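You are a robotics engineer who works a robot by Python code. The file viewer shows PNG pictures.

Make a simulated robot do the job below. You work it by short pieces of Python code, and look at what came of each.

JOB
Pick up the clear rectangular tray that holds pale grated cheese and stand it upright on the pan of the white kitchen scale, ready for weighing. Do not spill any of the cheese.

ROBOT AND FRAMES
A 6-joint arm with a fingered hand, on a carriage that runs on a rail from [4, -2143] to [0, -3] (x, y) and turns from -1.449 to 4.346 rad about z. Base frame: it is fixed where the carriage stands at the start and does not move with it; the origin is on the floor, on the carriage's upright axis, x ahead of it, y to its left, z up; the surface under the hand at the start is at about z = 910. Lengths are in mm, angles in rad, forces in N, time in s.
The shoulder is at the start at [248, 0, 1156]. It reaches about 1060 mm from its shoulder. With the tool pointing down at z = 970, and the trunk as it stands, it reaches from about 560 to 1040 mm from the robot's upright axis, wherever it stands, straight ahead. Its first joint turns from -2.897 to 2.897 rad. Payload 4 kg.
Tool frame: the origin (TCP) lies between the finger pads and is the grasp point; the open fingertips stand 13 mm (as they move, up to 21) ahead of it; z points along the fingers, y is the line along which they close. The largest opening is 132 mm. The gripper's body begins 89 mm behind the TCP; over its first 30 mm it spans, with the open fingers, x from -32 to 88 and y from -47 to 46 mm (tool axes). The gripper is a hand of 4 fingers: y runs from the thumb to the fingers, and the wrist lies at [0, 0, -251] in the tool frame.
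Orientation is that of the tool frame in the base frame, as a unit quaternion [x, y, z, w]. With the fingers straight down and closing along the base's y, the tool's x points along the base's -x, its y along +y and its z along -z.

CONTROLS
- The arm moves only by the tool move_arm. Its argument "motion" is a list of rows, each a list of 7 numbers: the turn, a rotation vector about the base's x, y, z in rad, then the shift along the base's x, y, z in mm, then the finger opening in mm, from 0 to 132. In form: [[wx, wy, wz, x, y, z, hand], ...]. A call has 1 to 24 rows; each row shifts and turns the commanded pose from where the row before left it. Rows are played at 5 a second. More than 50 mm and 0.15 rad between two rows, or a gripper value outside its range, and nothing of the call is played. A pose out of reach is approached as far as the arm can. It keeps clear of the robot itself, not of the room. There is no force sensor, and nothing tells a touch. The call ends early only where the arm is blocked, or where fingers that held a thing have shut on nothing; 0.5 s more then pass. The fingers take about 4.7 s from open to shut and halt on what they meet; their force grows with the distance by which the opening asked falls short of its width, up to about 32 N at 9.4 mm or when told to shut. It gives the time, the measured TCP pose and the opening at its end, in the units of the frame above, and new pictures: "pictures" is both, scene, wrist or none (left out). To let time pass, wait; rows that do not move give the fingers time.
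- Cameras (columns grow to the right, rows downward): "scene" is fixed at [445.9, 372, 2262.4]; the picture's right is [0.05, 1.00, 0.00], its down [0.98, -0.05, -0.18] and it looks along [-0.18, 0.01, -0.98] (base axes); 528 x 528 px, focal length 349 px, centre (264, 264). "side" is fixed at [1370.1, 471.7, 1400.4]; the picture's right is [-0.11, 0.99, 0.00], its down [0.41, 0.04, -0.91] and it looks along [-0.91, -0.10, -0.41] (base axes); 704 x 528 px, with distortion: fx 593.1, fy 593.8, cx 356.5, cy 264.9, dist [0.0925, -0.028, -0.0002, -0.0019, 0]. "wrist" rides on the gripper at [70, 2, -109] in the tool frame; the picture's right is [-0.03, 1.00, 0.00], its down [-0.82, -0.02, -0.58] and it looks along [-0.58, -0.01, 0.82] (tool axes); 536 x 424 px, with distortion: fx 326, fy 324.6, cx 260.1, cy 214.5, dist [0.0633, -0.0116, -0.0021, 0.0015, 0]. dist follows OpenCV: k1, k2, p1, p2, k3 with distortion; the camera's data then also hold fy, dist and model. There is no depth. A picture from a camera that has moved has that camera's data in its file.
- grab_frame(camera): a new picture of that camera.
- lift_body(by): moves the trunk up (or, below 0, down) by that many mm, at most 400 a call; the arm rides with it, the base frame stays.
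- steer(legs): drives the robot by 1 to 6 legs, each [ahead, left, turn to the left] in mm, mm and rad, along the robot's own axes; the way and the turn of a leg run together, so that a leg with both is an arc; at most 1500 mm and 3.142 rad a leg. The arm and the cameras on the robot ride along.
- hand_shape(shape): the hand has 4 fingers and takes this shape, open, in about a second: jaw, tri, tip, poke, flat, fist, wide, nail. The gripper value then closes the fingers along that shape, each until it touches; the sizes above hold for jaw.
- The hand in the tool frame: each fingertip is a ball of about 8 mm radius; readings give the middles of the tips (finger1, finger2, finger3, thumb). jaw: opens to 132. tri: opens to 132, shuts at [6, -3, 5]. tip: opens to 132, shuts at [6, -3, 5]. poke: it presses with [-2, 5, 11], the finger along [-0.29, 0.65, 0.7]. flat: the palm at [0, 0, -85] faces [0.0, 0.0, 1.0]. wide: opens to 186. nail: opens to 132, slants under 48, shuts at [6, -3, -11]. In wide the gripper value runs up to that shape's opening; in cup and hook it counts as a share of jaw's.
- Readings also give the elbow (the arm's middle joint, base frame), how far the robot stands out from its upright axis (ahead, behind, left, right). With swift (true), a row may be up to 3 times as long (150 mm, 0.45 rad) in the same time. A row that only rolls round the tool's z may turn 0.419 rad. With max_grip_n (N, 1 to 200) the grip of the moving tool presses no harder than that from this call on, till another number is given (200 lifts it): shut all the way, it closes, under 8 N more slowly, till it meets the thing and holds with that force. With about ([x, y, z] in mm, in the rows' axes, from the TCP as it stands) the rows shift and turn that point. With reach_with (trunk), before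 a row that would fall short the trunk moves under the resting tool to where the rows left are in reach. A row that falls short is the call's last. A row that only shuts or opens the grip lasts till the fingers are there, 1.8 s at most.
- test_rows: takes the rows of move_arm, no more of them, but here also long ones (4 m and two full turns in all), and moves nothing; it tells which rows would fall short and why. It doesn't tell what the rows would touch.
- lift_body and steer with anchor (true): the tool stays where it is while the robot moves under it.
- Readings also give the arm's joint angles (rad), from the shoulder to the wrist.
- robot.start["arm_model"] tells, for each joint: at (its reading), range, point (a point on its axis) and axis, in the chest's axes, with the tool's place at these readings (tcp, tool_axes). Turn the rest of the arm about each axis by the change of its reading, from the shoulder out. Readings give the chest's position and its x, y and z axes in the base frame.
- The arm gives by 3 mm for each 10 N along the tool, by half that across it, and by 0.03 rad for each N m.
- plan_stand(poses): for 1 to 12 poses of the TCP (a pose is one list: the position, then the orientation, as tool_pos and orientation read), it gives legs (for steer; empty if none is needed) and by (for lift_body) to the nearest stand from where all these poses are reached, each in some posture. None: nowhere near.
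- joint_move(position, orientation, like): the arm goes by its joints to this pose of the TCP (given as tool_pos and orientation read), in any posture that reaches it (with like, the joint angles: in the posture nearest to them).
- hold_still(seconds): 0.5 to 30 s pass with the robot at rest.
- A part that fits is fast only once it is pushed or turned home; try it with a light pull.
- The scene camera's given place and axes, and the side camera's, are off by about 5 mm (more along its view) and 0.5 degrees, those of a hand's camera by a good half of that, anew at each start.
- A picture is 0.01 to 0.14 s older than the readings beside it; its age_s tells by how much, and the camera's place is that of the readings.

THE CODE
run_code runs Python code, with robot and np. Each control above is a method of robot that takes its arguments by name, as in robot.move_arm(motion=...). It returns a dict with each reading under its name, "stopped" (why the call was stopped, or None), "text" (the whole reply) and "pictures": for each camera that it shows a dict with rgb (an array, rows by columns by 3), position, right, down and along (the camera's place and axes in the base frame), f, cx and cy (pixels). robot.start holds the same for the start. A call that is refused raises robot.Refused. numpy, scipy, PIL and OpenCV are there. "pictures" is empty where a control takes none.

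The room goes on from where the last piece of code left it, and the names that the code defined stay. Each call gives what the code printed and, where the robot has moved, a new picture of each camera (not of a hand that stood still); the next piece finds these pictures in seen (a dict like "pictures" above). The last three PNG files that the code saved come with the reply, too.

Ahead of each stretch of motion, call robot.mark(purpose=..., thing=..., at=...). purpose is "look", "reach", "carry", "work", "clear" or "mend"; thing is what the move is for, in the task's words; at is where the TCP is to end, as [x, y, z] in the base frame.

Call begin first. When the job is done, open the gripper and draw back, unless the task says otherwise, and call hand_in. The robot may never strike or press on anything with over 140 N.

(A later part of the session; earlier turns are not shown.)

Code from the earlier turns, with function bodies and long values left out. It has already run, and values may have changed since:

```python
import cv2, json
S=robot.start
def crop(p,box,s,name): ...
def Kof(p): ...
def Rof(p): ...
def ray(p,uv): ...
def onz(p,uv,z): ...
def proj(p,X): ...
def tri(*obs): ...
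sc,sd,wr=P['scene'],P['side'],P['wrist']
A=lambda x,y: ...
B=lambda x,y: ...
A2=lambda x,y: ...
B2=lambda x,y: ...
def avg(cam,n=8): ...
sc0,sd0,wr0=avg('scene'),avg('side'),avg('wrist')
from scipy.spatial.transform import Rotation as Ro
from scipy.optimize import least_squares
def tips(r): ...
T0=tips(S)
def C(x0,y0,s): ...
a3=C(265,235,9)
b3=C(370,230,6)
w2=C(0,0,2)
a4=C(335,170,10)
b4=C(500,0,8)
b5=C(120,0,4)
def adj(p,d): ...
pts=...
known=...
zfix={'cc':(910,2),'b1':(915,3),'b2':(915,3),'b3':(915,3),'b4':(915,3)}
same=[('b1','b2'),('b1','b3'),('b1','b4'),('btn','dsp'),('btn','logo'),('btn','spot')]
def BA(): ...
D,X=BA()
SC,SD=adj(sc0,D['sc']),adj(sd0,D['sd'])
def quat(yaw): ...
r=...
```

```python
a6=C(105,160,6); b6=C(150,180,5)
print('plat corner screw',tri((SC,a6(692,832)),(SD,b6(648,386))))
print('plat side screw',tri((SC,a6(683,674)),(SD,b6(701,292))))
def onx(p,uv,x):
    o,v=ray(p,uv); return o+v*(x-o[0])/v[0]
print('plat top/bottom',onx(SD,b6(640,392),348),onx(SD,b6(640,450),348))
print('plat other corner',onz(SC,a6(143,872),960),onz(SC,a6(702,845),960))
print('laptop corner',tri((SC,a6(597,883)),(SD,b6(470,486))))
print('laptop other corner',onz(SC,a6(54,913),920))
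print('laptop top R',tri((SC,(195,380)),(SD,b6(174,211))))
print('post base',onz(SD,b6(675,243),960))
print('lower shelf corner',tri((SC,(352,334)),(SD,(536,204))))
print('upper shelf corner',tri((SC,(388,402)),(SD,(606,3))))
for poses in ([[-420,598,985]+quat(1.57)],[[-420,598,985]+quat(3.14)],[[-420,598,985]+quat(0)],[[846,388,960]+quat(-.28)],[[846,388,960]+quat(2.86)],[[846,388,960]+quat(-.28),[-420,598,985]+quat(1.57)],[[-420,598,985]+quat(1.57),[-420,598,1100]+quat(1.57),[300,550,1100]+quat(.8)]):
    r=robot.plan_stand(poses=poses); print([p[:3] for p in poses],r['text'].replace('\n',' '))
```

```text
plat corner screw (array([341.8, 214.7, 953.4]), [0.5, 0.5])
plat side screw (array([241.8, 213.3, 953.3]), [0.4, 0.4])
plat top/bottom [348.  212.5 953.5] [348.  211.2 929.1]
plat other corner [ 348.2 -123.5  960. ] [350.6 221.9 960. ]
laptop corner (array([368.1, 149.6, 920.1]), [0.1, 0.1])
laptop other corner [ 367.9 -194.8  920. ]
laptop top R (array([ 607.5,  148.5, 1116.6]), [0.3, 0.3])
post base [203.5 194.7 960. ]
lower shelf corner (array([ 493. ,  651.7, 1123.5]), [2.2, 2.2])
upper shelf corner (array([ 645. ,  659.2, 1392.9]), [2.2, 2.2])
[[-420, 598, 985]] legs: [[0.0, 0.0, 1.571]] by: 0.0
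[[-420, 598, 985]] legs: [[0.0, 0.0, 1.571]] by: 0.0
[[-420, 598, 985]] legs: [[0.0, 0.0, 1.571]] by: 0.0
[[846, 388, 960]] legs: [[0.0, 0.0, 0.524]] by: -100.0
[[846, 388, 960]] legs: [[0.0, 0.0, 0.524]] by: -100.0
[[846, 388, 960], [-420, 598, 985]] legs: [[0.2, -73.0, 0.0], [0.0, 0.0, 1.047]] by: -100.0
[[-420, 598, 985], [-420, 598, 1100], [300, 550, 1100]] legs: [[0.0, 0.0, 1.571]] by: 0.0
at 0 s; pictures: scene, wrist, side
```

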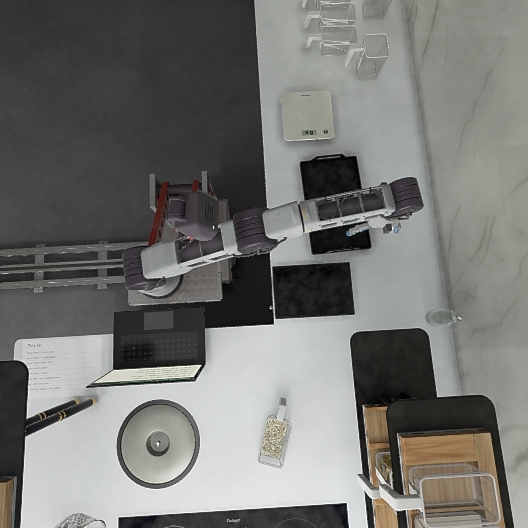

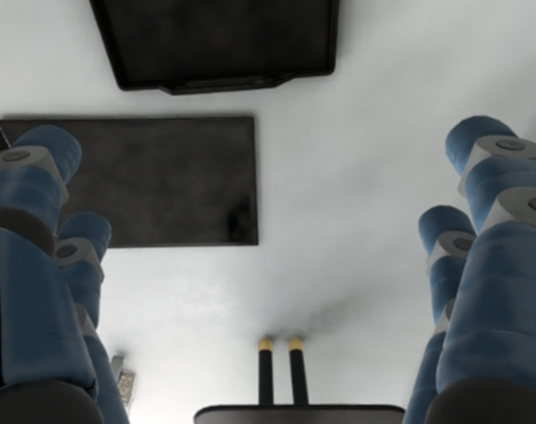

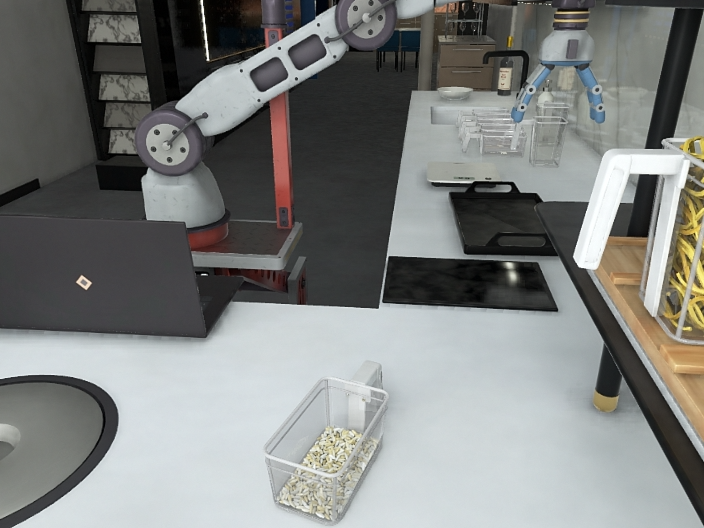

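```python
def Rz(a): return Ro.from_rotvec([0,0,a]).as_matrix()
def test_equiv(th,way,rad=236,up=30):
    sh=np.array([rad*np.cos(th),rad*np.sin(th),1155+up]); rows=[]
    p=np.array(S['tool_pos']); y=0
    for q,yaw in way:
        e=Rz(-th)@(np.array(q)-sh)+np.array([248.8,0,1155]); ye=yaw-th
        rows.append([0,0,ye-y,*(e-p),132]); p=e;y=ye
    return robot.test_rows(motion=[[float(v) for v in r] for r in rows])['text']
way=[((160,732,1200),0),((420,490,1160),-.1),((838,390,1070),-.28),((838,390,960),-.28),((820,390,1070),-.28),((400,490,1075),.3),((150,620,1075),.8),((-410,613,1075),1.57),((-410,613,985),1.57),((-410,613,1120),1.57)]
for th in (1.0,1.08,1.15,1.22): print(th,test_equiv(th,way))
print(robot.test_rows(motion=[[0,0,-.1,260,-240,-40,132],[0,0,-.18,418,-102,-90,132],[0,0,0,0,0,-110,132]])['text'])
for z in (1450,1500,1550): print(z,[onz(SC,a6(*c),z) for c in [(610,485),(680,420),(680,250),(545,190),(380,360),(545,380)]])
# black tray handle heights
print(tri((SC,A2(870,918)),(SD,B2(885,380))))
print(tri((SC,a3(577,150)),(SD,b3(770,16))))
```

```text
1.0 would fall short: row 1, 2, 3, 4, 5, 6, 7, 8, 9, 10 (row 1: the arm would meet the robot's body; short by 716.0 mm and 0.977 rad; the last pose is in reach with the trunk moved by 50.0 mm; with reach_with the robot looks for a place from which the rows are in reach)
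fingertips at the last pose, as now bent (base frame): [[252.0, 728.0, 1084.0], [282.0, 748.0, 1084.0], [362.0, 623.0, 1084.0], [332.0, 604.0, 1084.0]]
1.08 would fall short: row 1, 2, 3, 4, 5, 6, 7, 8, 9, 10 (row 1: the arm would meet the robot's body; short by 769.0 mm and 1.065 rad; the last pose is in reach with the trunk moved by 50.0 mm; with reach_with the robot looks for a place from which the rows are in reach)
fingertips at the last pose, as now bent (base frame): [[309.0, 707.0, 1084.0], [341.0, 724.0, 1084.0], [411.0, 593.0, 1084.0], [379.0, 576.0, 1084.0]]
1.15 would fall short: row 1, 2, 3, 4, 5, 6, 7, 8, 9, 10 (row 1: the arm would meet the robot's body; short by 814.0 mm and 1.134 rad; another posture of the arm reaches the last pose; with reach_with the robot looks for a place from which the rows are in reach)
fingertips at the last pose, as now bent (base frame): [[358.0, 684.0, 1084.0], [391.0, 699.0, 1084.0], [451.0, 564.0, 1084.0], [419.0, 549.0, 1084.0]]
1.22 would fall short: row 1, 2, 3, 4, 5, 6, 7, 8, 9, 10 (row 1: the arm would meet the robot's body; short by 857.0 mm and 1.204 rad; another posture of the arm reaches the last pose; with reach_with the robot looks for a place from which the rows are in reach)
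fingertips at the last pose, as now bent (base frame): [[405.0, 659.0, 1084.0], [439.0, 671.0, 1084.0], [490.0, 532.0, 1084.0], [456.0, 520.0, 1084.0]]
would fall short: row 1, 2, 3 (row 1: the arm would meet the robot's body; short by 345.0 mm and 0.105 rad; another posture of the arm reaches the last pose; with reach_with the robot looks for a place from which the rows are in reach)
fingertips at the last pose, as now bent (base frame): [[841.0, 465.0, 954.0], [876.0, 455.0, 954.0], [835.0, 313.0, 954.0], [800.0, 323.0, 954.0]]
1450 [array([ 242.6,  247.2, 1450. ]), array([ 217.4,  275.9, 1450. ]), array([ 146.2,  278.3, 1450. ]), array([ 117.5,  224.1, 1450. ]), array([ 185.9,  156.3, 1450. ]), array([ 197.8,  222.4, 1450. ])]
1500 [array([ 255.2,  255. , 1500. ]), array([ 231.6,  281.9, 1500. ]), array([ 164.8,  284.1, 1500. ]), array([ 137.9,  233.3, 1500. ]), array([ 202. ,  169.7, 1500. ]), array([ 213.3,  231.7, 1500. ])]
1550 [array([ 267.9,  262.8, 1550. ]), array([ 245.8,  287.9, 1550. ]), array([ 183.4,  289.9, 1550. ]), array([ 158.3,  242.5, 1550. ]), array([ 218.2,  183.1, 1550. ]), array([ 228.7,  241. , 1550. ])]
(array([-206.8,  723.8,  960.1]), [0.1, 0.1])
(array([187., 639., 962.]), [3.5, 3.5])
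at 0 s; pictures: scene, wrist, side
```

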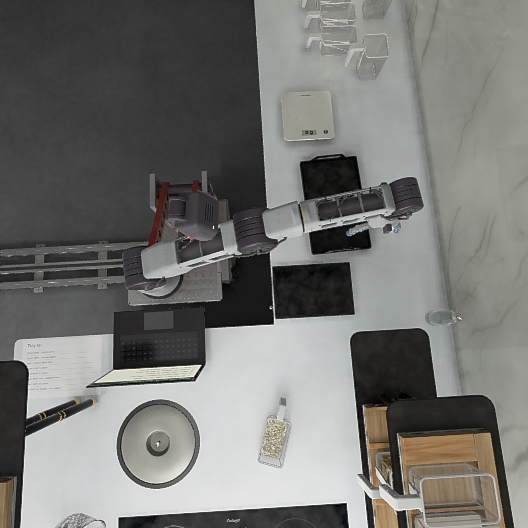

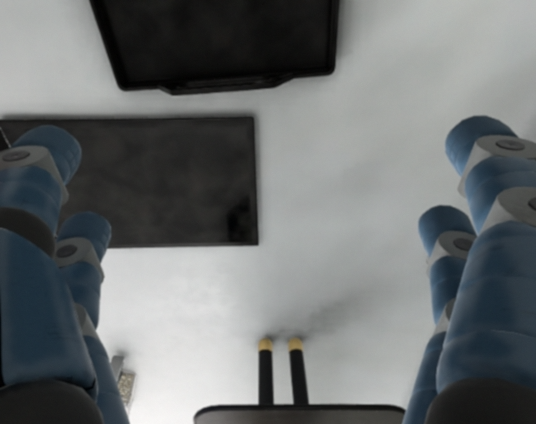

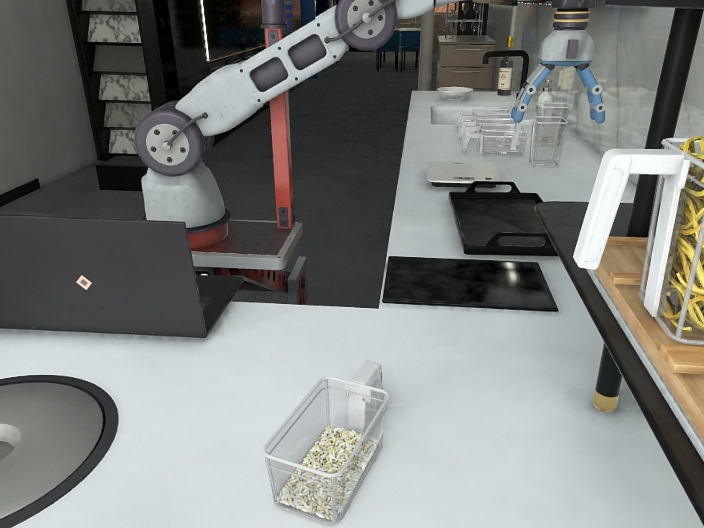

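```python
def test_abs(way,p0=None,y0=0,g=132):
    p=np.array(S['tool_pos'] if p0 is None else p0,float); y=y0; rows=[]
    for q,yaw in way:
        q=np.array(q,float); rows.append([0,0,float(yaw-y),*map(float,q-p),g]); p=q;y=yaw
    return robot.test_rows(motion=rows)['text'].split('\n')[0]
def pol(a,r,z): return (248.8+r*np.cos(np.radians(a)),r*np.sin(np.radians(a)),z)
print(test_abs([(pol(92,736,1200),0),(pol(85,736,1200),0),(pol(75,736,1200),0),(pol(50,736,1200),0)]))
pre=[(pol(92,736,1200),0),(pol(85,736,1200),0),(pol(75,736,1200),0),(pol(60,736,1200),0),(pol(30,736,1200),0)]
for z in (1200,1045):
  for r in (720,680,640,580,520,450):
    angs=list(range(45,100,3))[:18]
    t=test_abs(pre+[(pol(30,r,z),0)]+[(pol(a,r,z),0) for a in angs])
    import re
    m=re.search(r'\(row (\d+): ([^;]*)',t)
    print(z,r,(angs[int(m.group(1))-7] if int(m.group(1))>=7 else 'pre',m.group(2)) if m else t)
```

```text
every row is in reach
1200 720 (96, "the arm would meet the robot's body")
1200 680 (81, "the arm would meet the robot's body")
1200 640 (81, "the arm would meet the robot's body")
1200 580 (81, "the arm would meet the robot's body")
1200 520 (90, "the arm would meet the robot's body")
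1200 450 (90, "the arm would meet the robot's body")
1045 720 (96, "the arm would meet the robot's body")
1045 680 (87, "the arm would meet the robot's body")
1045 640 (81, "the arm would meet the robot's body")
1045 580 (81, "the arm would meet the robot's body")
1045 520 (81, "the arm would meet the robot's body")
1045 450 (87, "the arm would meet the robot's body")
at 0 s; pictures: scene, wrist, side
```

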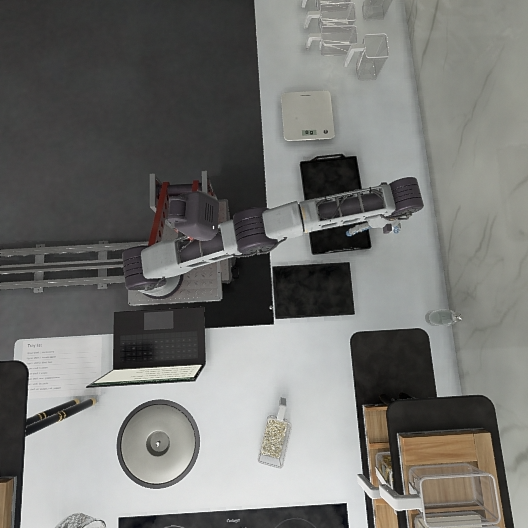

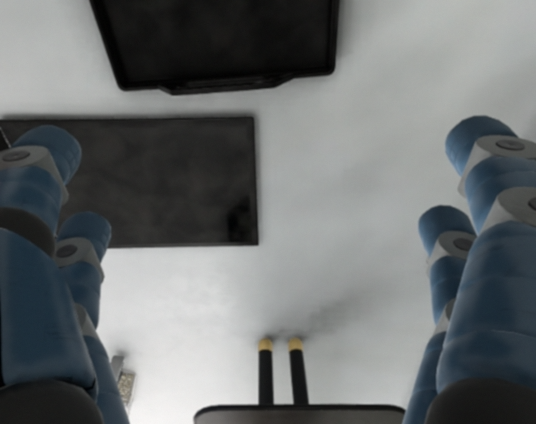

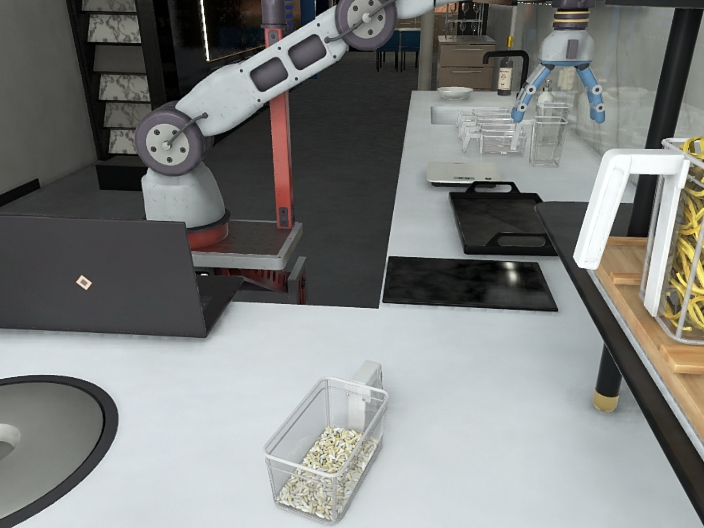

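```python
from scipy.interpolate import CubicSpline, PchipInterpolator
def profile(n,a=3,b=3):
    w=np.ones(n)
    for i in range(a): w[i]=min(w[i],(i+1)/(a+1))
    for i in range(b): w[n-1-i]=min(w[n-1-i],(i+1)/(b+1))
    return np.r_[0,np.cumsum(w)]/w.sum()
def path(W,n,a=3,b=3,pch=False):
    # W rows: x,y,z,yaw,grip
    W=np.array(W,float); u=np.r_[0,np.cumsum(np.linalg.norm(np.diff(W[:,:3],axis=0),axis=1))]
    f=(PchipInterpolator if pch else (lambda u,w:CubicSpline(u,w,bc_type='natural')))(u,W[:,:3]); g=PchipInterpolator(u,W[:,3:])
    uu=np.linspace(0,u[-1],2000); s=np.r_[0,np.cumsum(np.linalg.norm(np.diff(f(uu),axis=0),axis=1))]
    ui=np.interp(profile(n,a,b)*s[-1],s,uu); Q=np.c_[f(ui),g(ui)]
    d=np.diff(Q,axis=0)
    rows=[[0,0,float(d[i,3]),*map(float,d[i,:3]),float(np.clip(Q[i+1,4],0,132))] for i in range(n)]
    print('len %.0f maxstep %.1f maxturn %.3f'%(s[-1],np.linalg.norm(d[:,:3],axis=1).max(),np.abs(d[:,3]).max()))
    return rows,Q
W=[[160,731.6,1199.9,0,132],[275,718,1195,-.03,132],[385,665,1185,-.07,132],[480,560,1170,-.13,132],[620,460,1135,-.21,132],[800,401,1070,-.284,132]]
rows,Q=path(W,20); print(Q)
print(robot.test_rows(motion=rows)['text'])
print([onz(SC,c,1124) for c in [(350,340),(360,330),(420,328),(364,460)]])
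print([onz(SC,c,1393) for c in [(387,410),(398,398),(392,480)]])
print(onz(SC,(380,487),1500),onz(SC,(358,476),1190))
```

```text
len 760 maxstep 44.7 maxturn 0.021
[[ 160.   731.6 1199.9    0.   132. ]
 [ 171.1  731.  1199.5   -0.   132. ]
 [ 193.4  729.5 1198.8   -0.   132. ]
 [ 226.8  726.5 1197.5   -0.   132. ]
 [ 270.7  719.  1195.3   -0.   132. ]
 [ 313.3  706.  1192.2   -0.   132. ]
 [ 353.4  686.8 1188.5   -0.1  132. ]
 [ 389.7  661.1 1184.4   -0.1  132. ]
 [ 421.   629.5 1180.3   -0.1  132. ]
 [ 449.5  595.4 1175.7   -0.1  132. ]
 [ 478.4  561.8 1170.3   -0.1  132. ]
 [ 510.1  531.1 1163.7   -0.1  132. ]
 [ 544.6  503.9 1155.7   -0.2  132. ]
 [ 581.3  480.3 1146.2   -0.2  132. ]
 [ 619.6  460.2 1135.1   -0.2  132. ]
 [ 659.   443.3 1122.4   -0.2  132. ]
 [ 699.   429.2 1108.3   -0.2  132. ]
 [ 739.3  417.1 1093.3   -0.3  132. ]
 [ 769.6  408.9 1081.7   -0.3  132. ]
 [ 789.9  403.6 1073.9   -0.3  132. ]
 [ 800.   401.  1070.    -0.3  132. ]]
every row is in reach
fingertips at the last pose, as now bent (base frame): [[803.0, 477.0, 1064.0], [838.0, 467.0, 1064.0], [796.0, 325.0, 1064.0], [762.0, 335.0, 1064.0]]
[array([ 511.5,  645.7, 1124. ]), array([ 482.1,  680.7, 1124. ]), array([ 486.5,  873.6, 1124. ]), array([ 866.3,  653.3, 1124. ])]
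[array([ 661.9,  652.5, 1393. ]), array([ 636.6,  681.6, 1393. ]), array([ 812.9,  646.4, 1393. ])]
[ 779.3  587.3 1500. ] [ 882.6  615.8 1190. ]
at 0 s; pictures: scene, wrist, side
```

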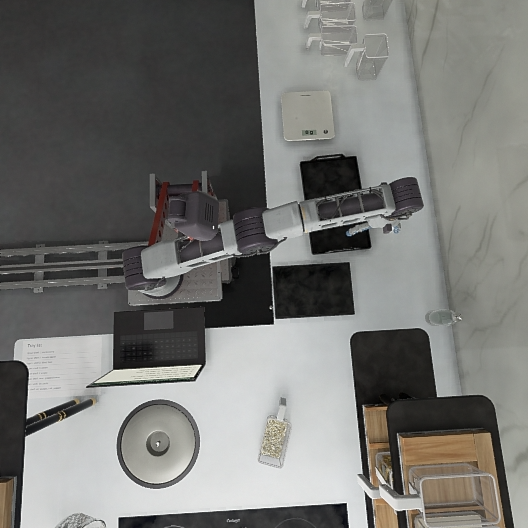

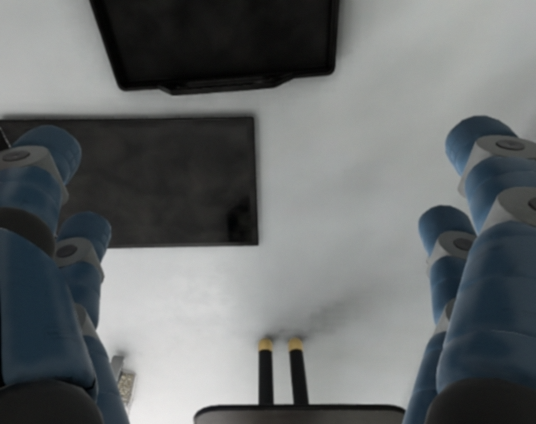

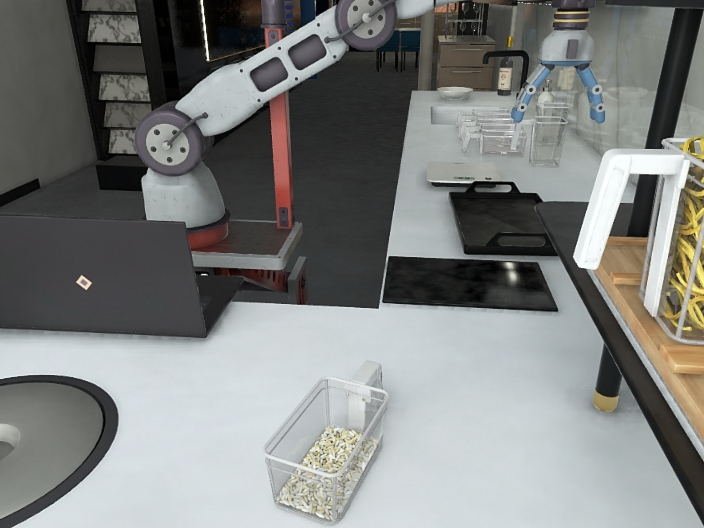

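```python
robot.mark(purpose="reach",thing="clear rectangular tray with grated cheese",at=[838,390,962])
r1=robot.move_arm(motion=rows); print(r1['text'])
cmd=Q[-1].copy()
sc1,sd1,wr1=avg('scene',4),avg('side',4),avg('wrist',4)
crop(wr1,(120,40,400,340),4,'a.png')
```

```text
t: 4.5
tool_pos: [798.5, 399.9, 1069.6]
orientation: [0.141, 0.99, -0.001, -0.001]
grip_width: 131.8
shape: jaw
fingertips: [[18.6, 74.1, 4.8], [-17.9, 73.3, 4.5], [-18.1, -74.1, 5.5], [18.0, -73.8, 5.1]]
joint angles: [-0.628, 0.761, 0.0, 1.222, 0.002, 1.162, -0.66]
elbow: [507.8, 189.9, 1436.3]
joints allow a turn about the tool's z of: [3.665, -2.269]
trunk travel left (down, up): [-471.0, 157.0]
robot x, y, heading: [0.9, 2.4, -0.001]
stands out: [859.0, 300.0, 488.0, 2373.0]
chest position: [248.8, -0.5, 1155.1]
chest axes: [[1.0, 0.0, 0.0], [0.0, 1.0, 0.0], [0.0, 0.0, 1.0]]
at 4 s; pictures: scene, wrist, side, a.png
```

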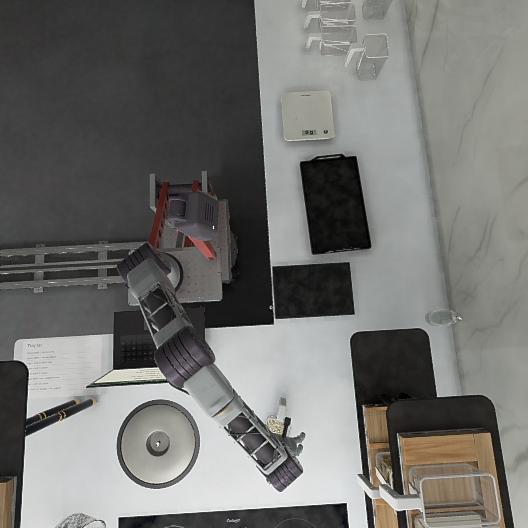

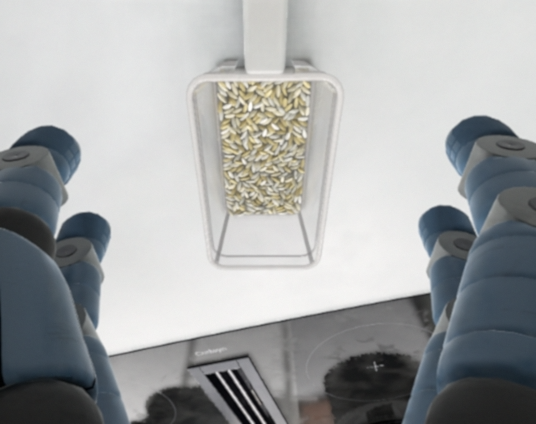

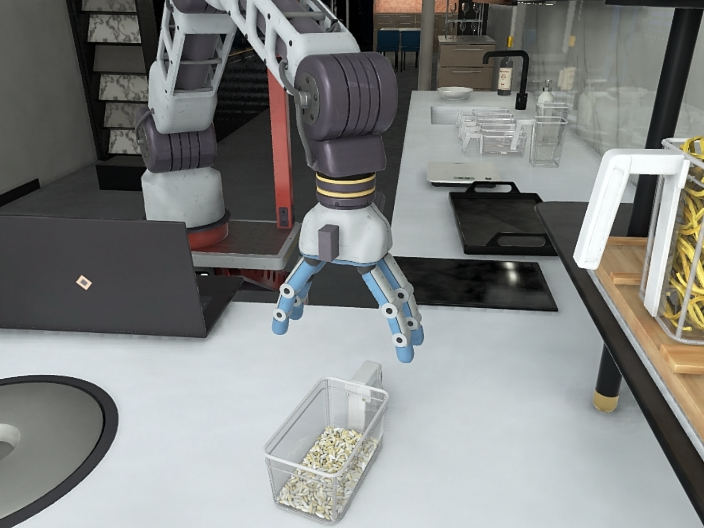

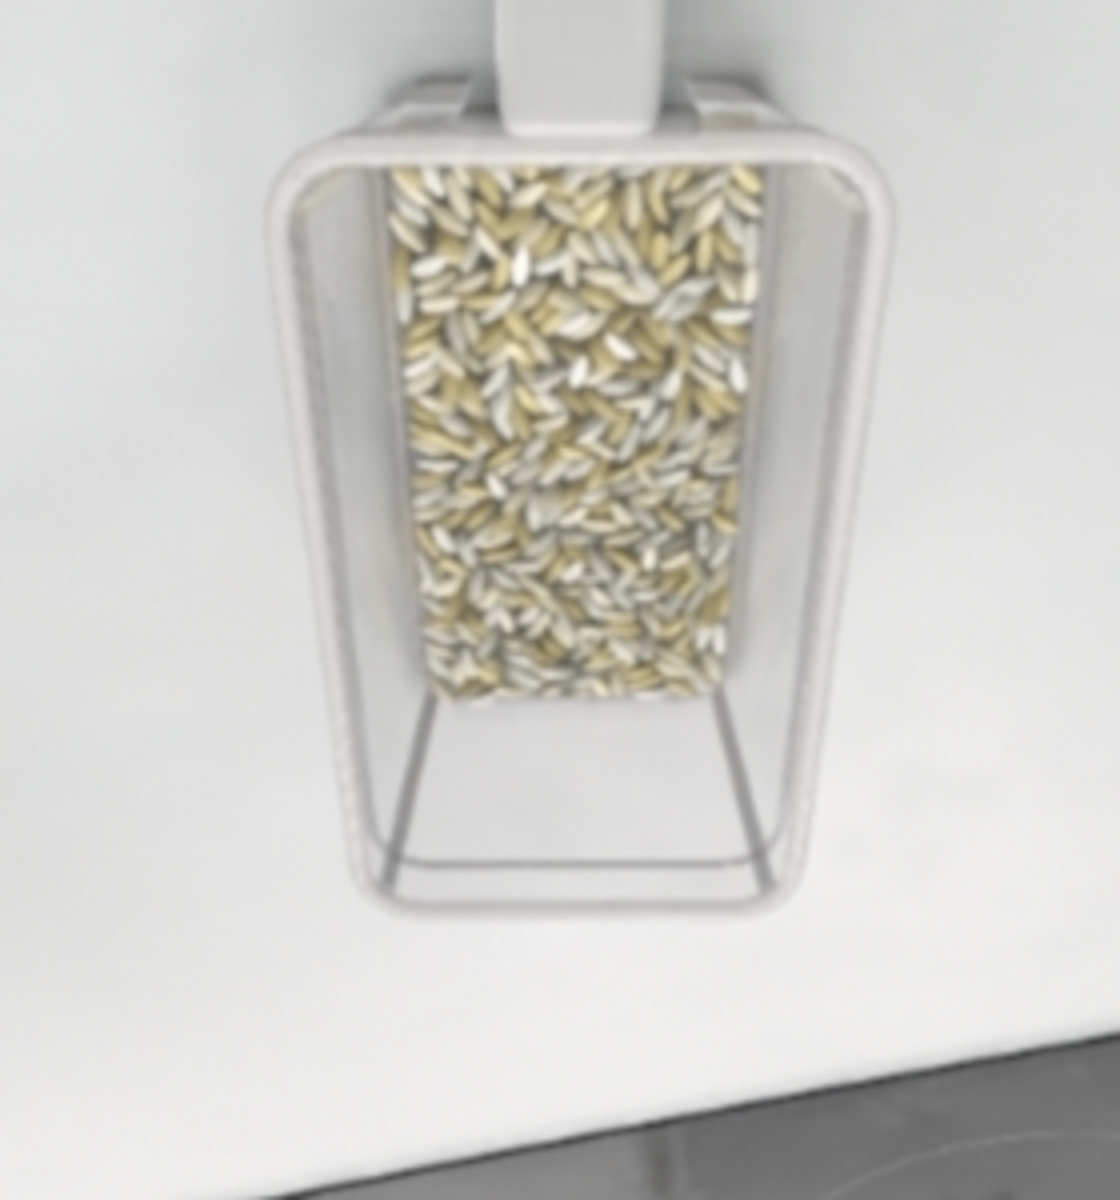

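```python
w4=C(120,40,4)
pts['r1'].append(('wr',wr1,w4(373,900),1.2)); pts['r2'].append(('wr',wr1,w4(786,900),1.2))
pts['r3'].append(('wr',wr1,w4(864,162),1.2)); pts['r4'].append(('wr',wr1,w4(298,166),1.2))
T1=tips(r1); print(proj(SD,T1))
known+= [('sd',sd,(405.5,355),T1[1],1.),('sd',sd,(279,327.5),T1[2],1.)]
D,X=BA()
SC,SD,WR=adj(sc0,D['sc']),adj(sd0,D['sd']),adj(wr1,D['wr'])
cen=np.mean([X[k] for k in('r1','r2','r3','r4')],0); ax=(X['r1']+X['r2']-X['r3']-X['r4']); yaw=np.arctan2(ax[1],ax[0]); print(cen,yaw)
loc=lambda p:Rz(-yaw)@(p-np.r_[cen[:2],0])
for c in [(268,250),(346,850),(895,250),(812,850),(580,135),(580,920),(497,20),(665,20)]: print(c,loc(onz(WR,w4(*c),cen[2])))
for c in [(425,78),(740,78)]: print('base',loc(onz(WR,w4(*c),911)))
for nm,uv in dict(nl=(150,965),nr=(510,1085),fr=(800,610),mid=(320,1035),side=(670,835)).items(): print(nm,loc(onz(SD,B(*uv),910)))
crop(sd1,(255,240,445,420),6,'a.png'); print((proj(SD,T1)+.5-[255,240])*6)
for c in [(130,175),(720,148),(782,725),(168,757)]: print(onz(SC,A2(*c),X['btn'][2]))
```

```text
[[414.2 337. ]
 [403.1 353.4]
 [279.1 327.3]
 [294.3 312.8]]
cost 15.77182911165724 125
sc [-0.48, 0.17, 0.44] [1.3 2.4 2. ]
sd [0.1, 0.04, -0.07] [ 0.4 -2.1  1.1]
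wr [-0.12, 0.06, -0.1] [1.  0.3 4.5]
b1 [426.  720.9 915.6]
b2 [224.3 720.7 915.6]
b3 [427.2 419.1 915.6]
b4 [225.  418.7 915.6]
cc [446.9 413.4 909.7]
btn [-322.9  671.   936.2]
dsp [-322.   603.5  936.2]
logo [-492.9  598.4  936.2]
spot [-390.3  555.4  936.1]
r1 [901.4 328.9 981.5]
r2 [926.3 407.6 981.7]
r3 [789.8 447.7 982.7]
r4 [767.  372.1 981. ]
h1 [725.7 416.2 982.4]
leg [685.6 728.  925.1]
[846.1 389.1 981.7] -0.29843154284596113
(268, 250) [-59.6 -44.7 981.7]
(346, 850) [ 56.5 -45.6 981.7]
(895, 250) [-58.8  45.8 981.7]
(812, 850) [ 57.1  46.1 981.7]
(580, 135) [-74.8   0.4 981.7]
(580, 920) [ 76.1   0.5 981.7]
(497, 20) [-88.7 -10.5 981.7]
(665, 20) [-88.4  11.5 981.7]
base [-69.6 -27.3 911. ]
base [-69.   30.4 911. ]
nl [ 66.7 -35.2 910. ]
nr [ 65.5  34.4 910. ]
fr [-62.5  38.5 910. ]
mid [ 68.7  -0.3 910. ]
side [  3.1  37.7 910. ]
[[959.4 589.1]
 [893.1 687.6]
 [146.9 529.6]
 [238.3 442.3]]
[-511.7  497.1  936.2]
[-511.   704.9  936.2]
[-290.9  707.   936.2]
[-290.4  496.1  936.2]
at 4 s; pictures: a.png
```

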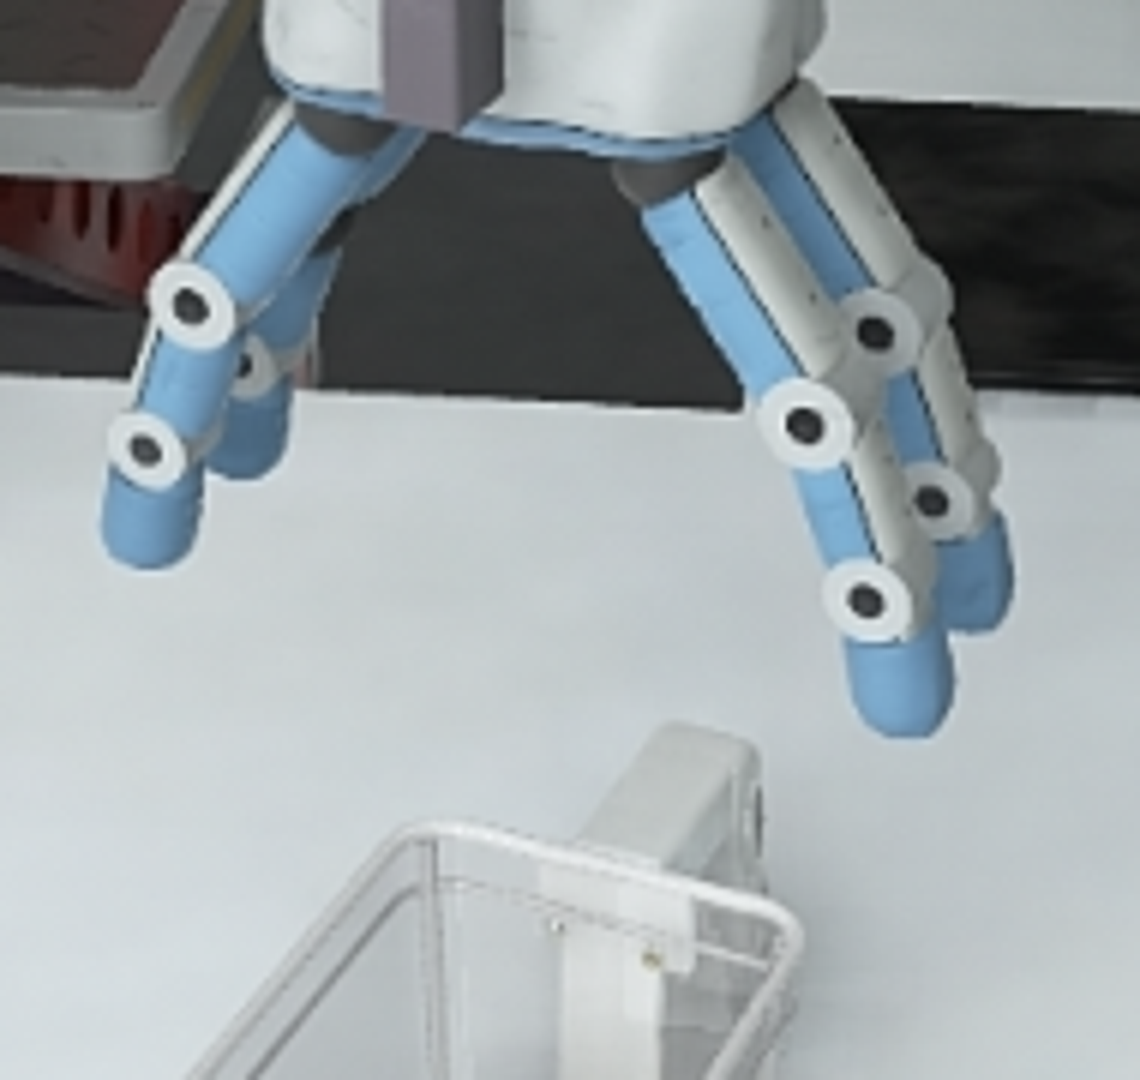

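```python
def yawof(r):
    R=Ro.from_quat(r['orientation']).as_matrix(); return np.arctan2(-R[0,1],R[1,1])
p=r1['tool_pos']
W=[[*p,yawof(r1),132],[826,394.8,1044,-.295,126],[839,391.7,1008,-.3,118],[840.9,391.2,978,-.3,110]]
rows,Q=path(W,8,2,4,pch=True)
rows+= [[0,0,0,0,0,0,70],[0,0,0,0,0,0,70]]
t=robot.test_rows(motion=rows)['text']; print(t)
assert t.startswith('every')
robot.mark(purpose="reach",thing="clear rectangular tray with grated cheese",at=[840.9,391.2,978])
r2=robot.move_arm(motion=rows,max_grip_n=16); print(r2['text'])
sc2,sd2,wr2=avg('scene',4),avg('side',4),avg('wrist',4)
crop(sd2,(235,320,425,528),5,'a.png'); crop(wr2,(0,0,536,424),2,'b.png')
```

```text
len 107 maxstep 21.4 maxturn 0.005
every row is in reach
fingertips at the last pose, as now bent (base frame): [[847.0, 468.0, 973.0], [881.0, 457.0, 973.0], [837.0, 316.0, 973.0], [803.0, 327.0, 973.0]]
t: 7.8
tool_pos: [841.8, 392.3, 978.6]
orientation: [0.15, 0.989, -0.001, -0.002]
grip_width: 81.9
shape: jaw
fingertips: [[18.1, 47.0, 5.7], [-18.6, 47.2, 5.4], [-17.2, -49.9, 5.0], [17.3, -49.7, 6.0]]
joint angles: [-0.583, 0.93, 0.0, 1.145, 0.002, 1.07, -0.689]
elbow: [553.7, 199.4, 1376.1]
joints allow a turn about the tool's z of: [3.665, -2.269]
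trunk travel left (down, up): [-471.0, 157.0]
robot x, y, heading: [0.9, 2.4, -0.001]
stands out: [903.0, 300.0, 468.0, 2373.0]
chest position: [248.8, -0.5, 1155.1]
chest axes: [[1.0, 0.0, 0.0], [0.0, 1.0, 0.0], [0.0, 0.0, 1.0]]
at 8 s; pictures: scene, wrist, side, a.png, b.png
```

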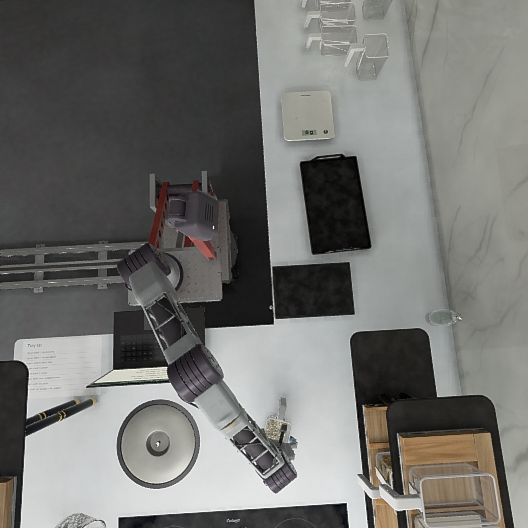

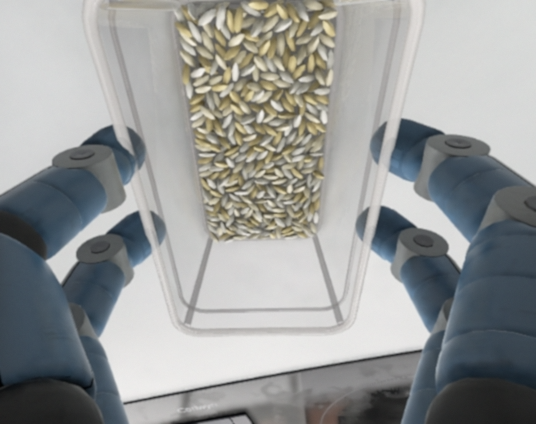

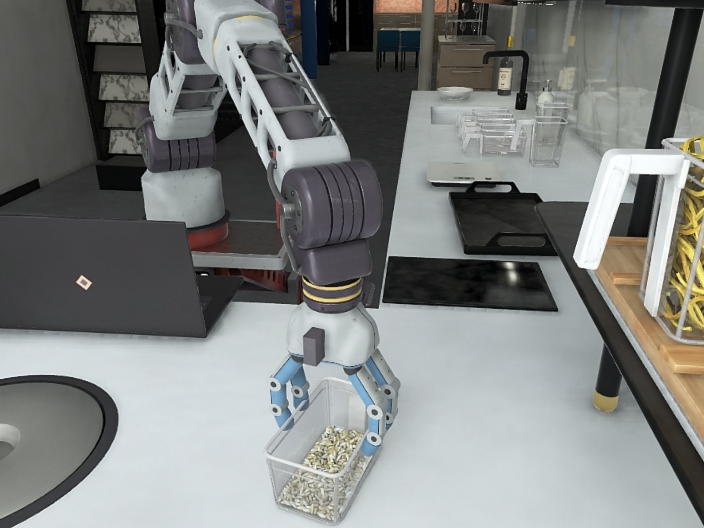

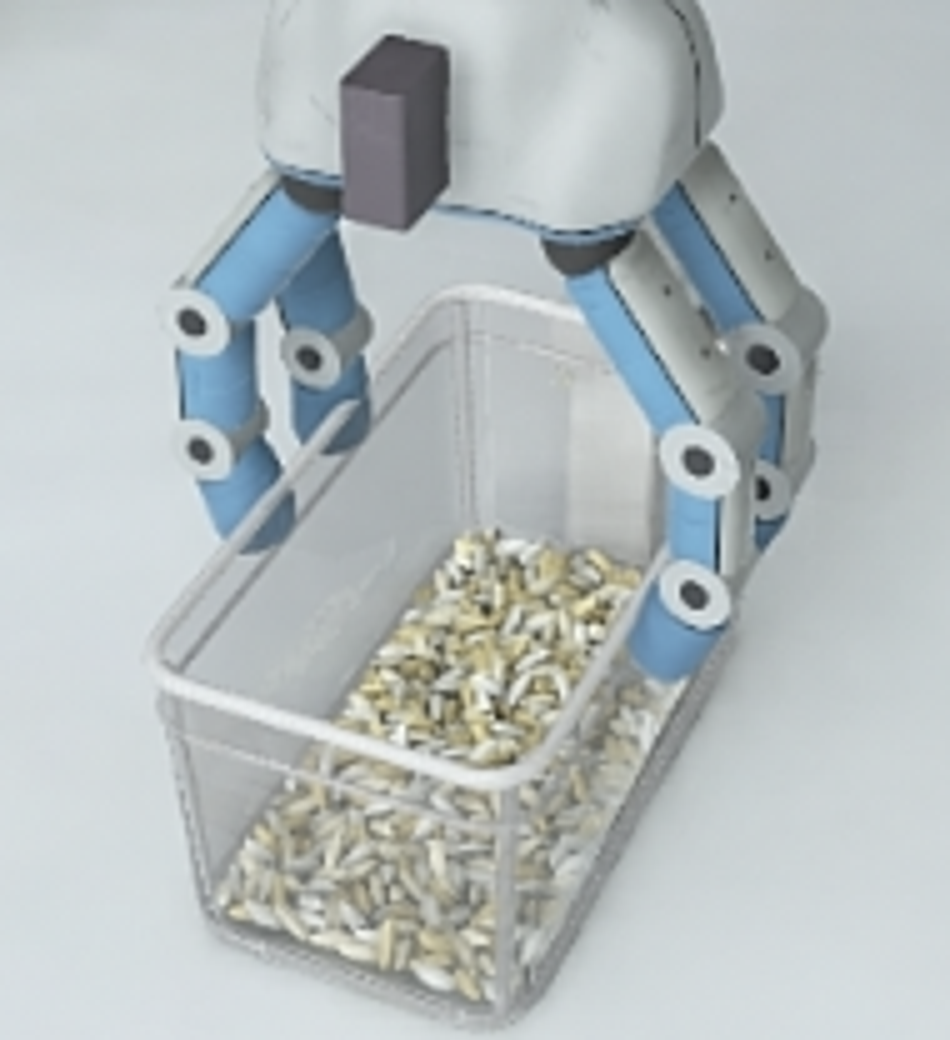

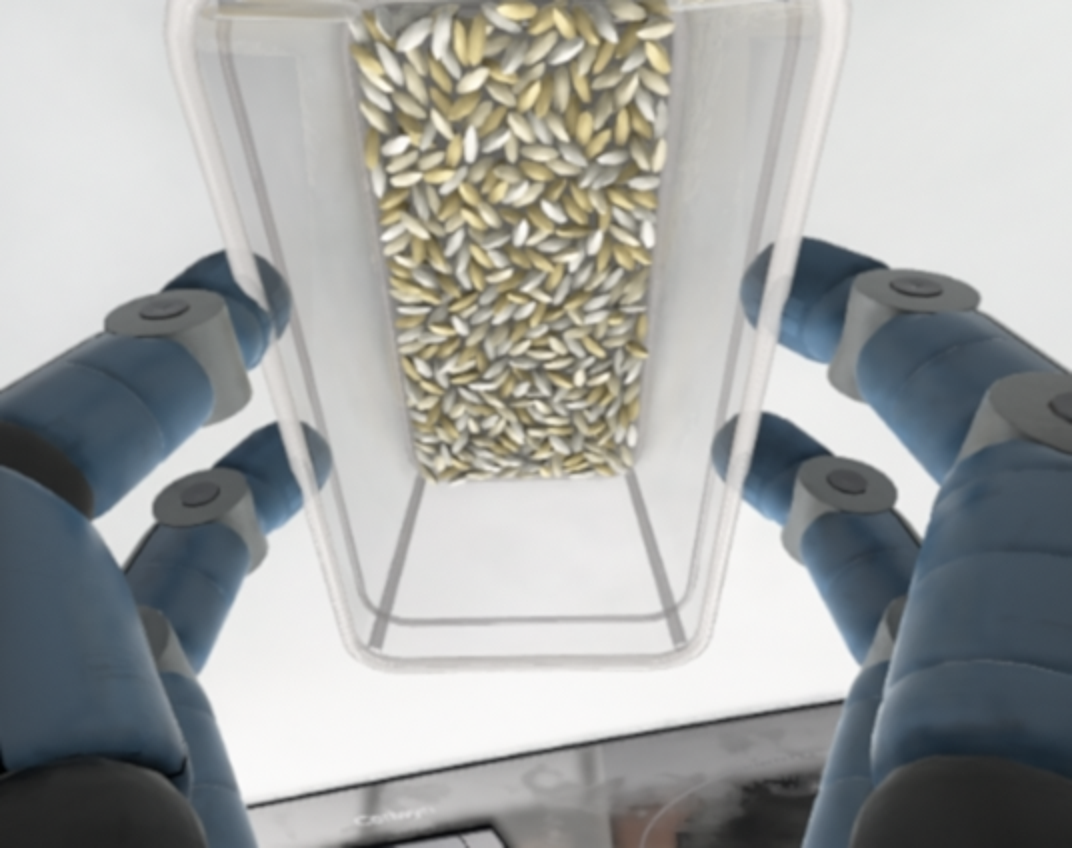

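```python
robot.mark(purpose="carry",thing="clear rectangular tray with grated cheese",at=[-410,608,1004])
r3=robot.lift_body(by=50); print(r3['text'])
sd3,wr3=avg('side',4),avg('wrist',4)
def shift(a,b,box):
    x0,y0,x1,y1=box
    g=lambda p:cv2.cvtColor(p['rgb'].astype(np.float32),cv2.COLOR_RGB2GRAY)
    t=g(a)[y0:y1,x0:x1]; m=25; xa,ya=max(0,x0-m),max(0,y0-m)
    R=cv2.matchTemplate(g(b)[ya:y1+m,xa:x1+m],t,cv2.TM_CCOEFF_NORMED); _,v,_,l=cv2.minMaxLoc(R)
    def sub(c): 
        d=c[0]-2*c[1]+c[2]; return 0 if d==0 else .5*(c[0]-c[2])/d
    try: dx,dy=sub(R[l[1],l[0]-1:l[0]+2]),sub(R[l[1]-1:l[1]+2,l[0]])
    except Exception: dx=dy=0
    return round(float(l[0]+dx+xa-x0),1),round(float(l[1]+dy+ya-y0),1),round(v,2)
def slip(w): return dict(near=shift(wr2,w,(205,30,315,80)),far=shift(wr2,w,(215,185,310,232)),rimL=shift(wr2,w,(178,300,215,336)),rimR=shift(wr2,w,(315,298,350,334)))
print(slip(wr3))
crop(sd3,(235,280,425,528),4,'a.png')
```

```text
t: 9.0
tool_pos: [841.4, 391.5, 1027.6]
orientation: [0.15, 0.989, -0.001, -0.002]
grip_width: 82.0
shape: jaw
fingertips: [[18.1, 47.0, 5.7], [-18.6, 47.2, 5.4], [-17.2, -49.9, 5.0], [17.3, -49.7, 6.0]]
joint angles: [-0.557, 1.014, 0.0, 0.976, 0.002, 1.155, -0.714]
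elbow: [536.4, 203.1, 1393.3]
trunk travel left (down, up): [-521.0, 107.0]
robot x, y, heading: [0.9, 2.4, -0.001]
stands out: [901.0, 300.0, 469.0, 2374.0]
chest position: [215.3, 0.2, 1205.4]
chest axes: [[1.0, -0.0001, 0.0], [0.0001, 1.0, 0.0], [0.0, 0.0, 1.0]]
{'near': (0.0, 0.9, 0.78), 'far': (0.0, 1.0, 0.73), 'rimL': (0.0, 0.4, 0.98), 'rimR': (-5.7, -19.9, 0.66)}
at 9 s; pictures: scene, wrist, side, a.png
```

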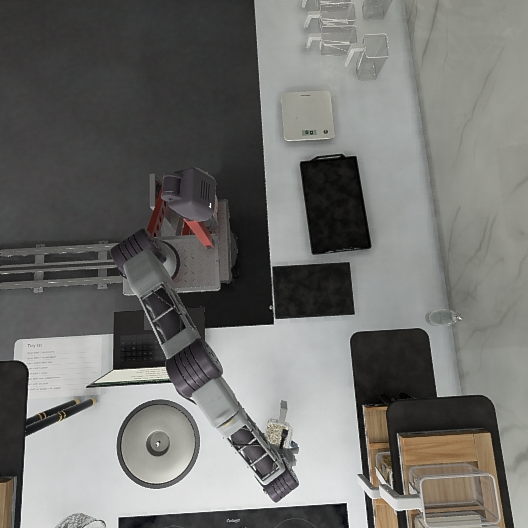

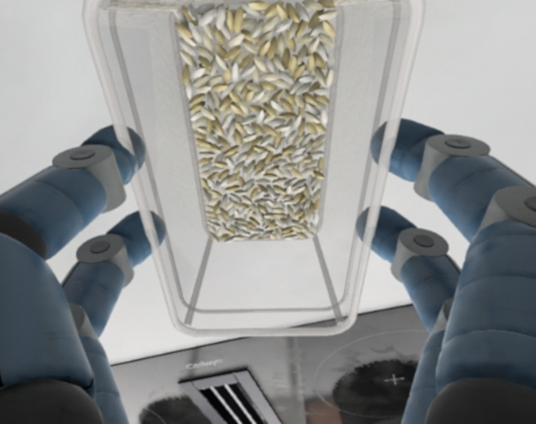

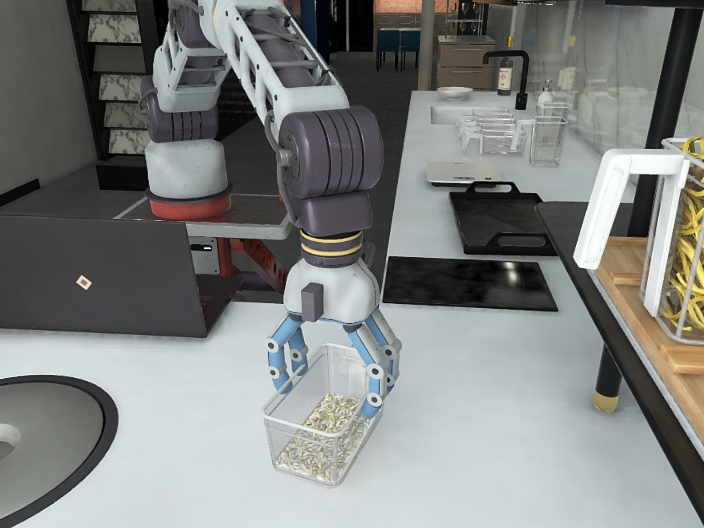

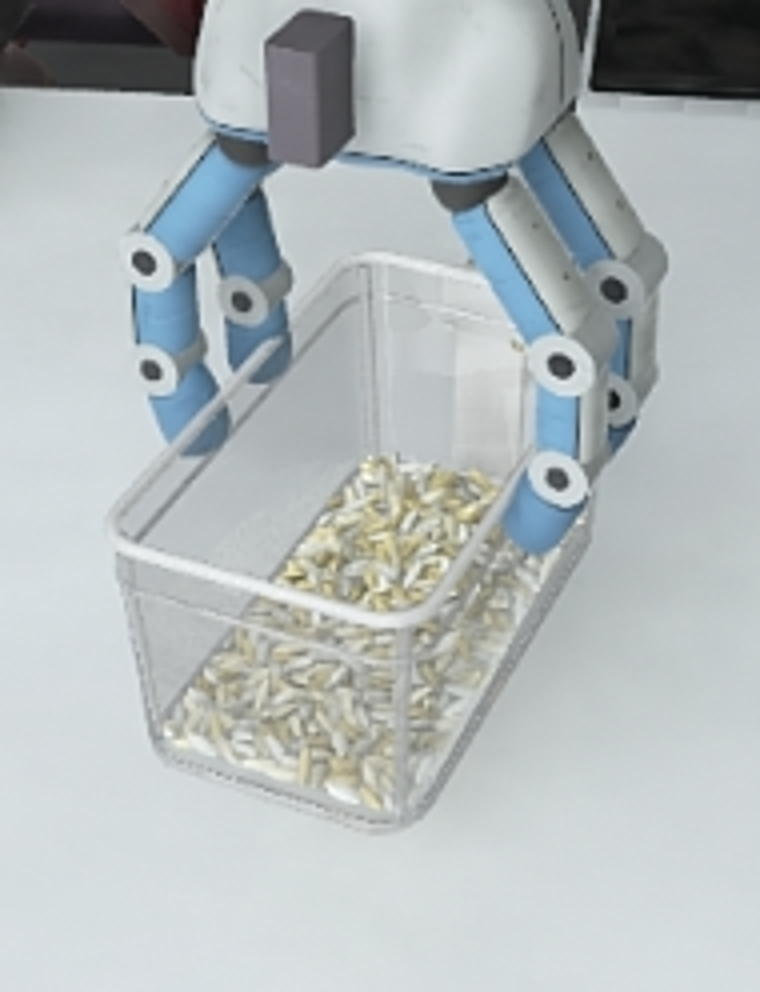

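```python
p=r3['tool_pos']
W=[[*p,yawof(r3),70],[740,398,1060,-.19,70],[620,410,1077,-.03,70],[505,424,1080,.105,70]]
rows,Q=path(W,13,4,4)
t=robot.test_rows(motion=rows)['text']; print(t); assert t.startswith('every')
robot.mark(purpose="carry",thing="clear rectangular tray with grated cheese",at=[-410,608,1004])
r4=robot.move_arm(motion=rows); print(r4['text'])
wr4=avg('wrist',3); print(slip(wr4))
```

```text
len 345 maxstep 38.3 maxturn 0.052
every row is in reach
fingertips at the last pose, as now bent (base frame): [[483.0, 469.0, 1074.0], [519.0, 473.0, 1074.0], [529.0, 377.0, 1075.0], [493.0, 373.0, 1074.0]]
t: 12.0
tool_pos: [506.0, 425.1, 1082.9]
orientation: [-0.053, 0.999, 0.0, 0.0]
grip_width: 82.0
shape: jaw
fingertips: [[18.1, 47.0, 5.7], [-18.6, 47.2, 5.4], [-17.2, -49.9, 5.0], [17.3, -49.7, 6.0]]
joint angles: [-0.969, 0.45, 0.0, 1.902, 0.0, 0.787, -0.709]
elbow: [340.7, 182.5, 1570.7]
joints allow a turn about the tool's z of: [3.665, -2.269]
trunk travel left (down, up): [-521.0, 107.0]
robot x, y, heading: [0.9, 2.4, -0.001]
stands out: [567.0, 300.0, 499.0, 2373.0]
chest position: [215.3, 0.2, 1205.4]
chest axes: [[1.0, 0.0, -0.0001], [0.0, 1.0, 0.0], [0.0001, 0.0, 1.0]]
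{'near': (-0.5, 2.0, 0.45), 'far': (-0.1, 1.0, 0.65), 'rimL': (0.2, 0.2, 0.97), 'rimR': (0.2, 0.3, 0.96)}
at 12 s; pictures: scene, wrist, side
```

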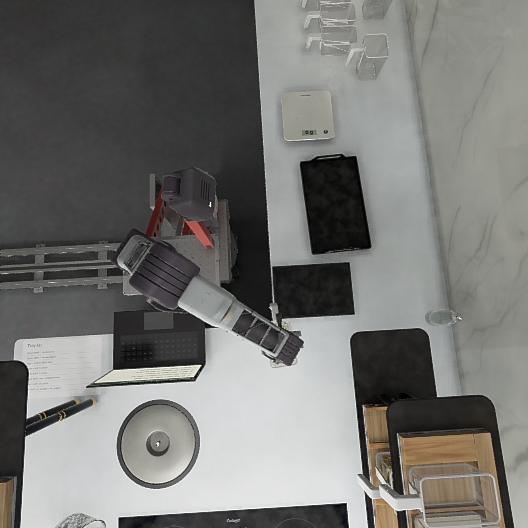

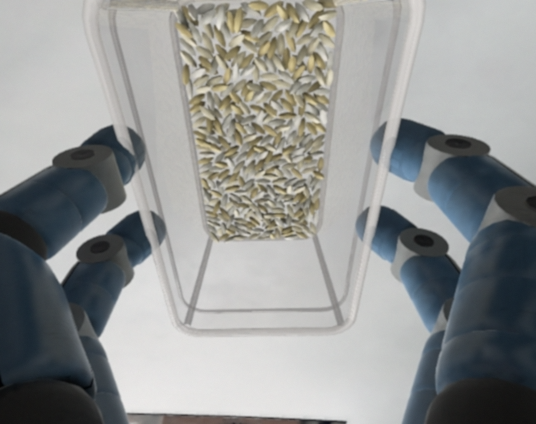

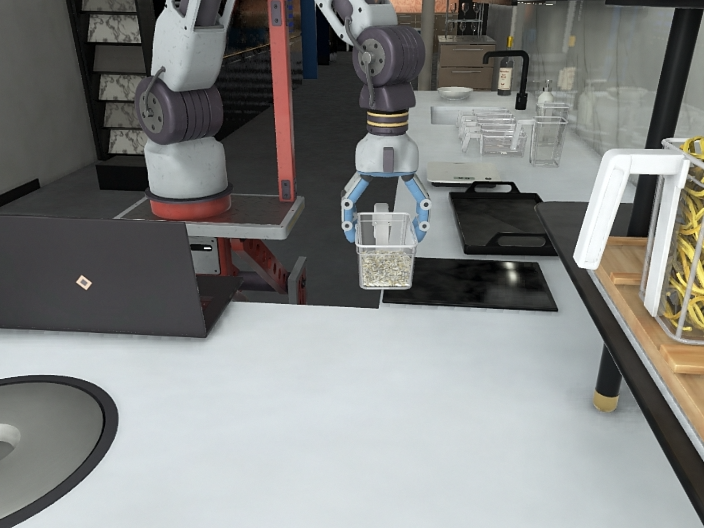

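```python
robot.mark(purpose="carry",thing="clear rectangular tray with grated cheese",at=[-410,608,1004])
r5=robot.steer(legs=[[0,0,1.466]]); print(r5['text'])
sc5,sd5,wr5=avg('scene',4),avg('side',4),avg('wrist',4); print(slip(wr5))
crop(wr5,(0,0,536,424),2,'a.png'); crop(sd5,(395,80,525,205),8,'b.png'); crop(sc5,(255,55,355,165),9,'c.png')
```

```text
t: 16.0
tool_pos: [-357.9, 555.2, 1081.1]
orientation: [-0.7, 0.714, -0.001, 0.0]
grip_width: 82.0
shape: jaw
fingertips: [[18.1, 47.0, 5.7], [-18.6, 47.2, 5.4], [-17.2, -49.9, 5.0], [17.3, -49.7, 6.0]]
joint angles: [-0.967, 0.452, 0.0, 1.902, 0.002, 0.787, -0.71]
elbow: [-139.3, 359.4, 1569.1]
trunk travel left (down, up): [-520.0, 108.0]
robot x, y, heading: [-0.7, -0.3, 1.443]
stands out: [568.0, 2371.0, 499.0, 429.0]
chest position: [27.3, 212.3, 1205.5]
chest axes: [[0.1242, 0.9923, 0.0], [-0.9923, 0.1242, -0.0001], [-0.0001, 0.0, 1.0]]
{'near': (-1.7, -0.6, 0.27), 'far': (-0.7, 0.2, 0.52), 'rimL': (5.2, -19.3, 0.64), 'rimR': (-5.7, -20.0, 0.55)}
at 16 s; pictures: scene, wrist, side, a.png, b.png, c.png
```

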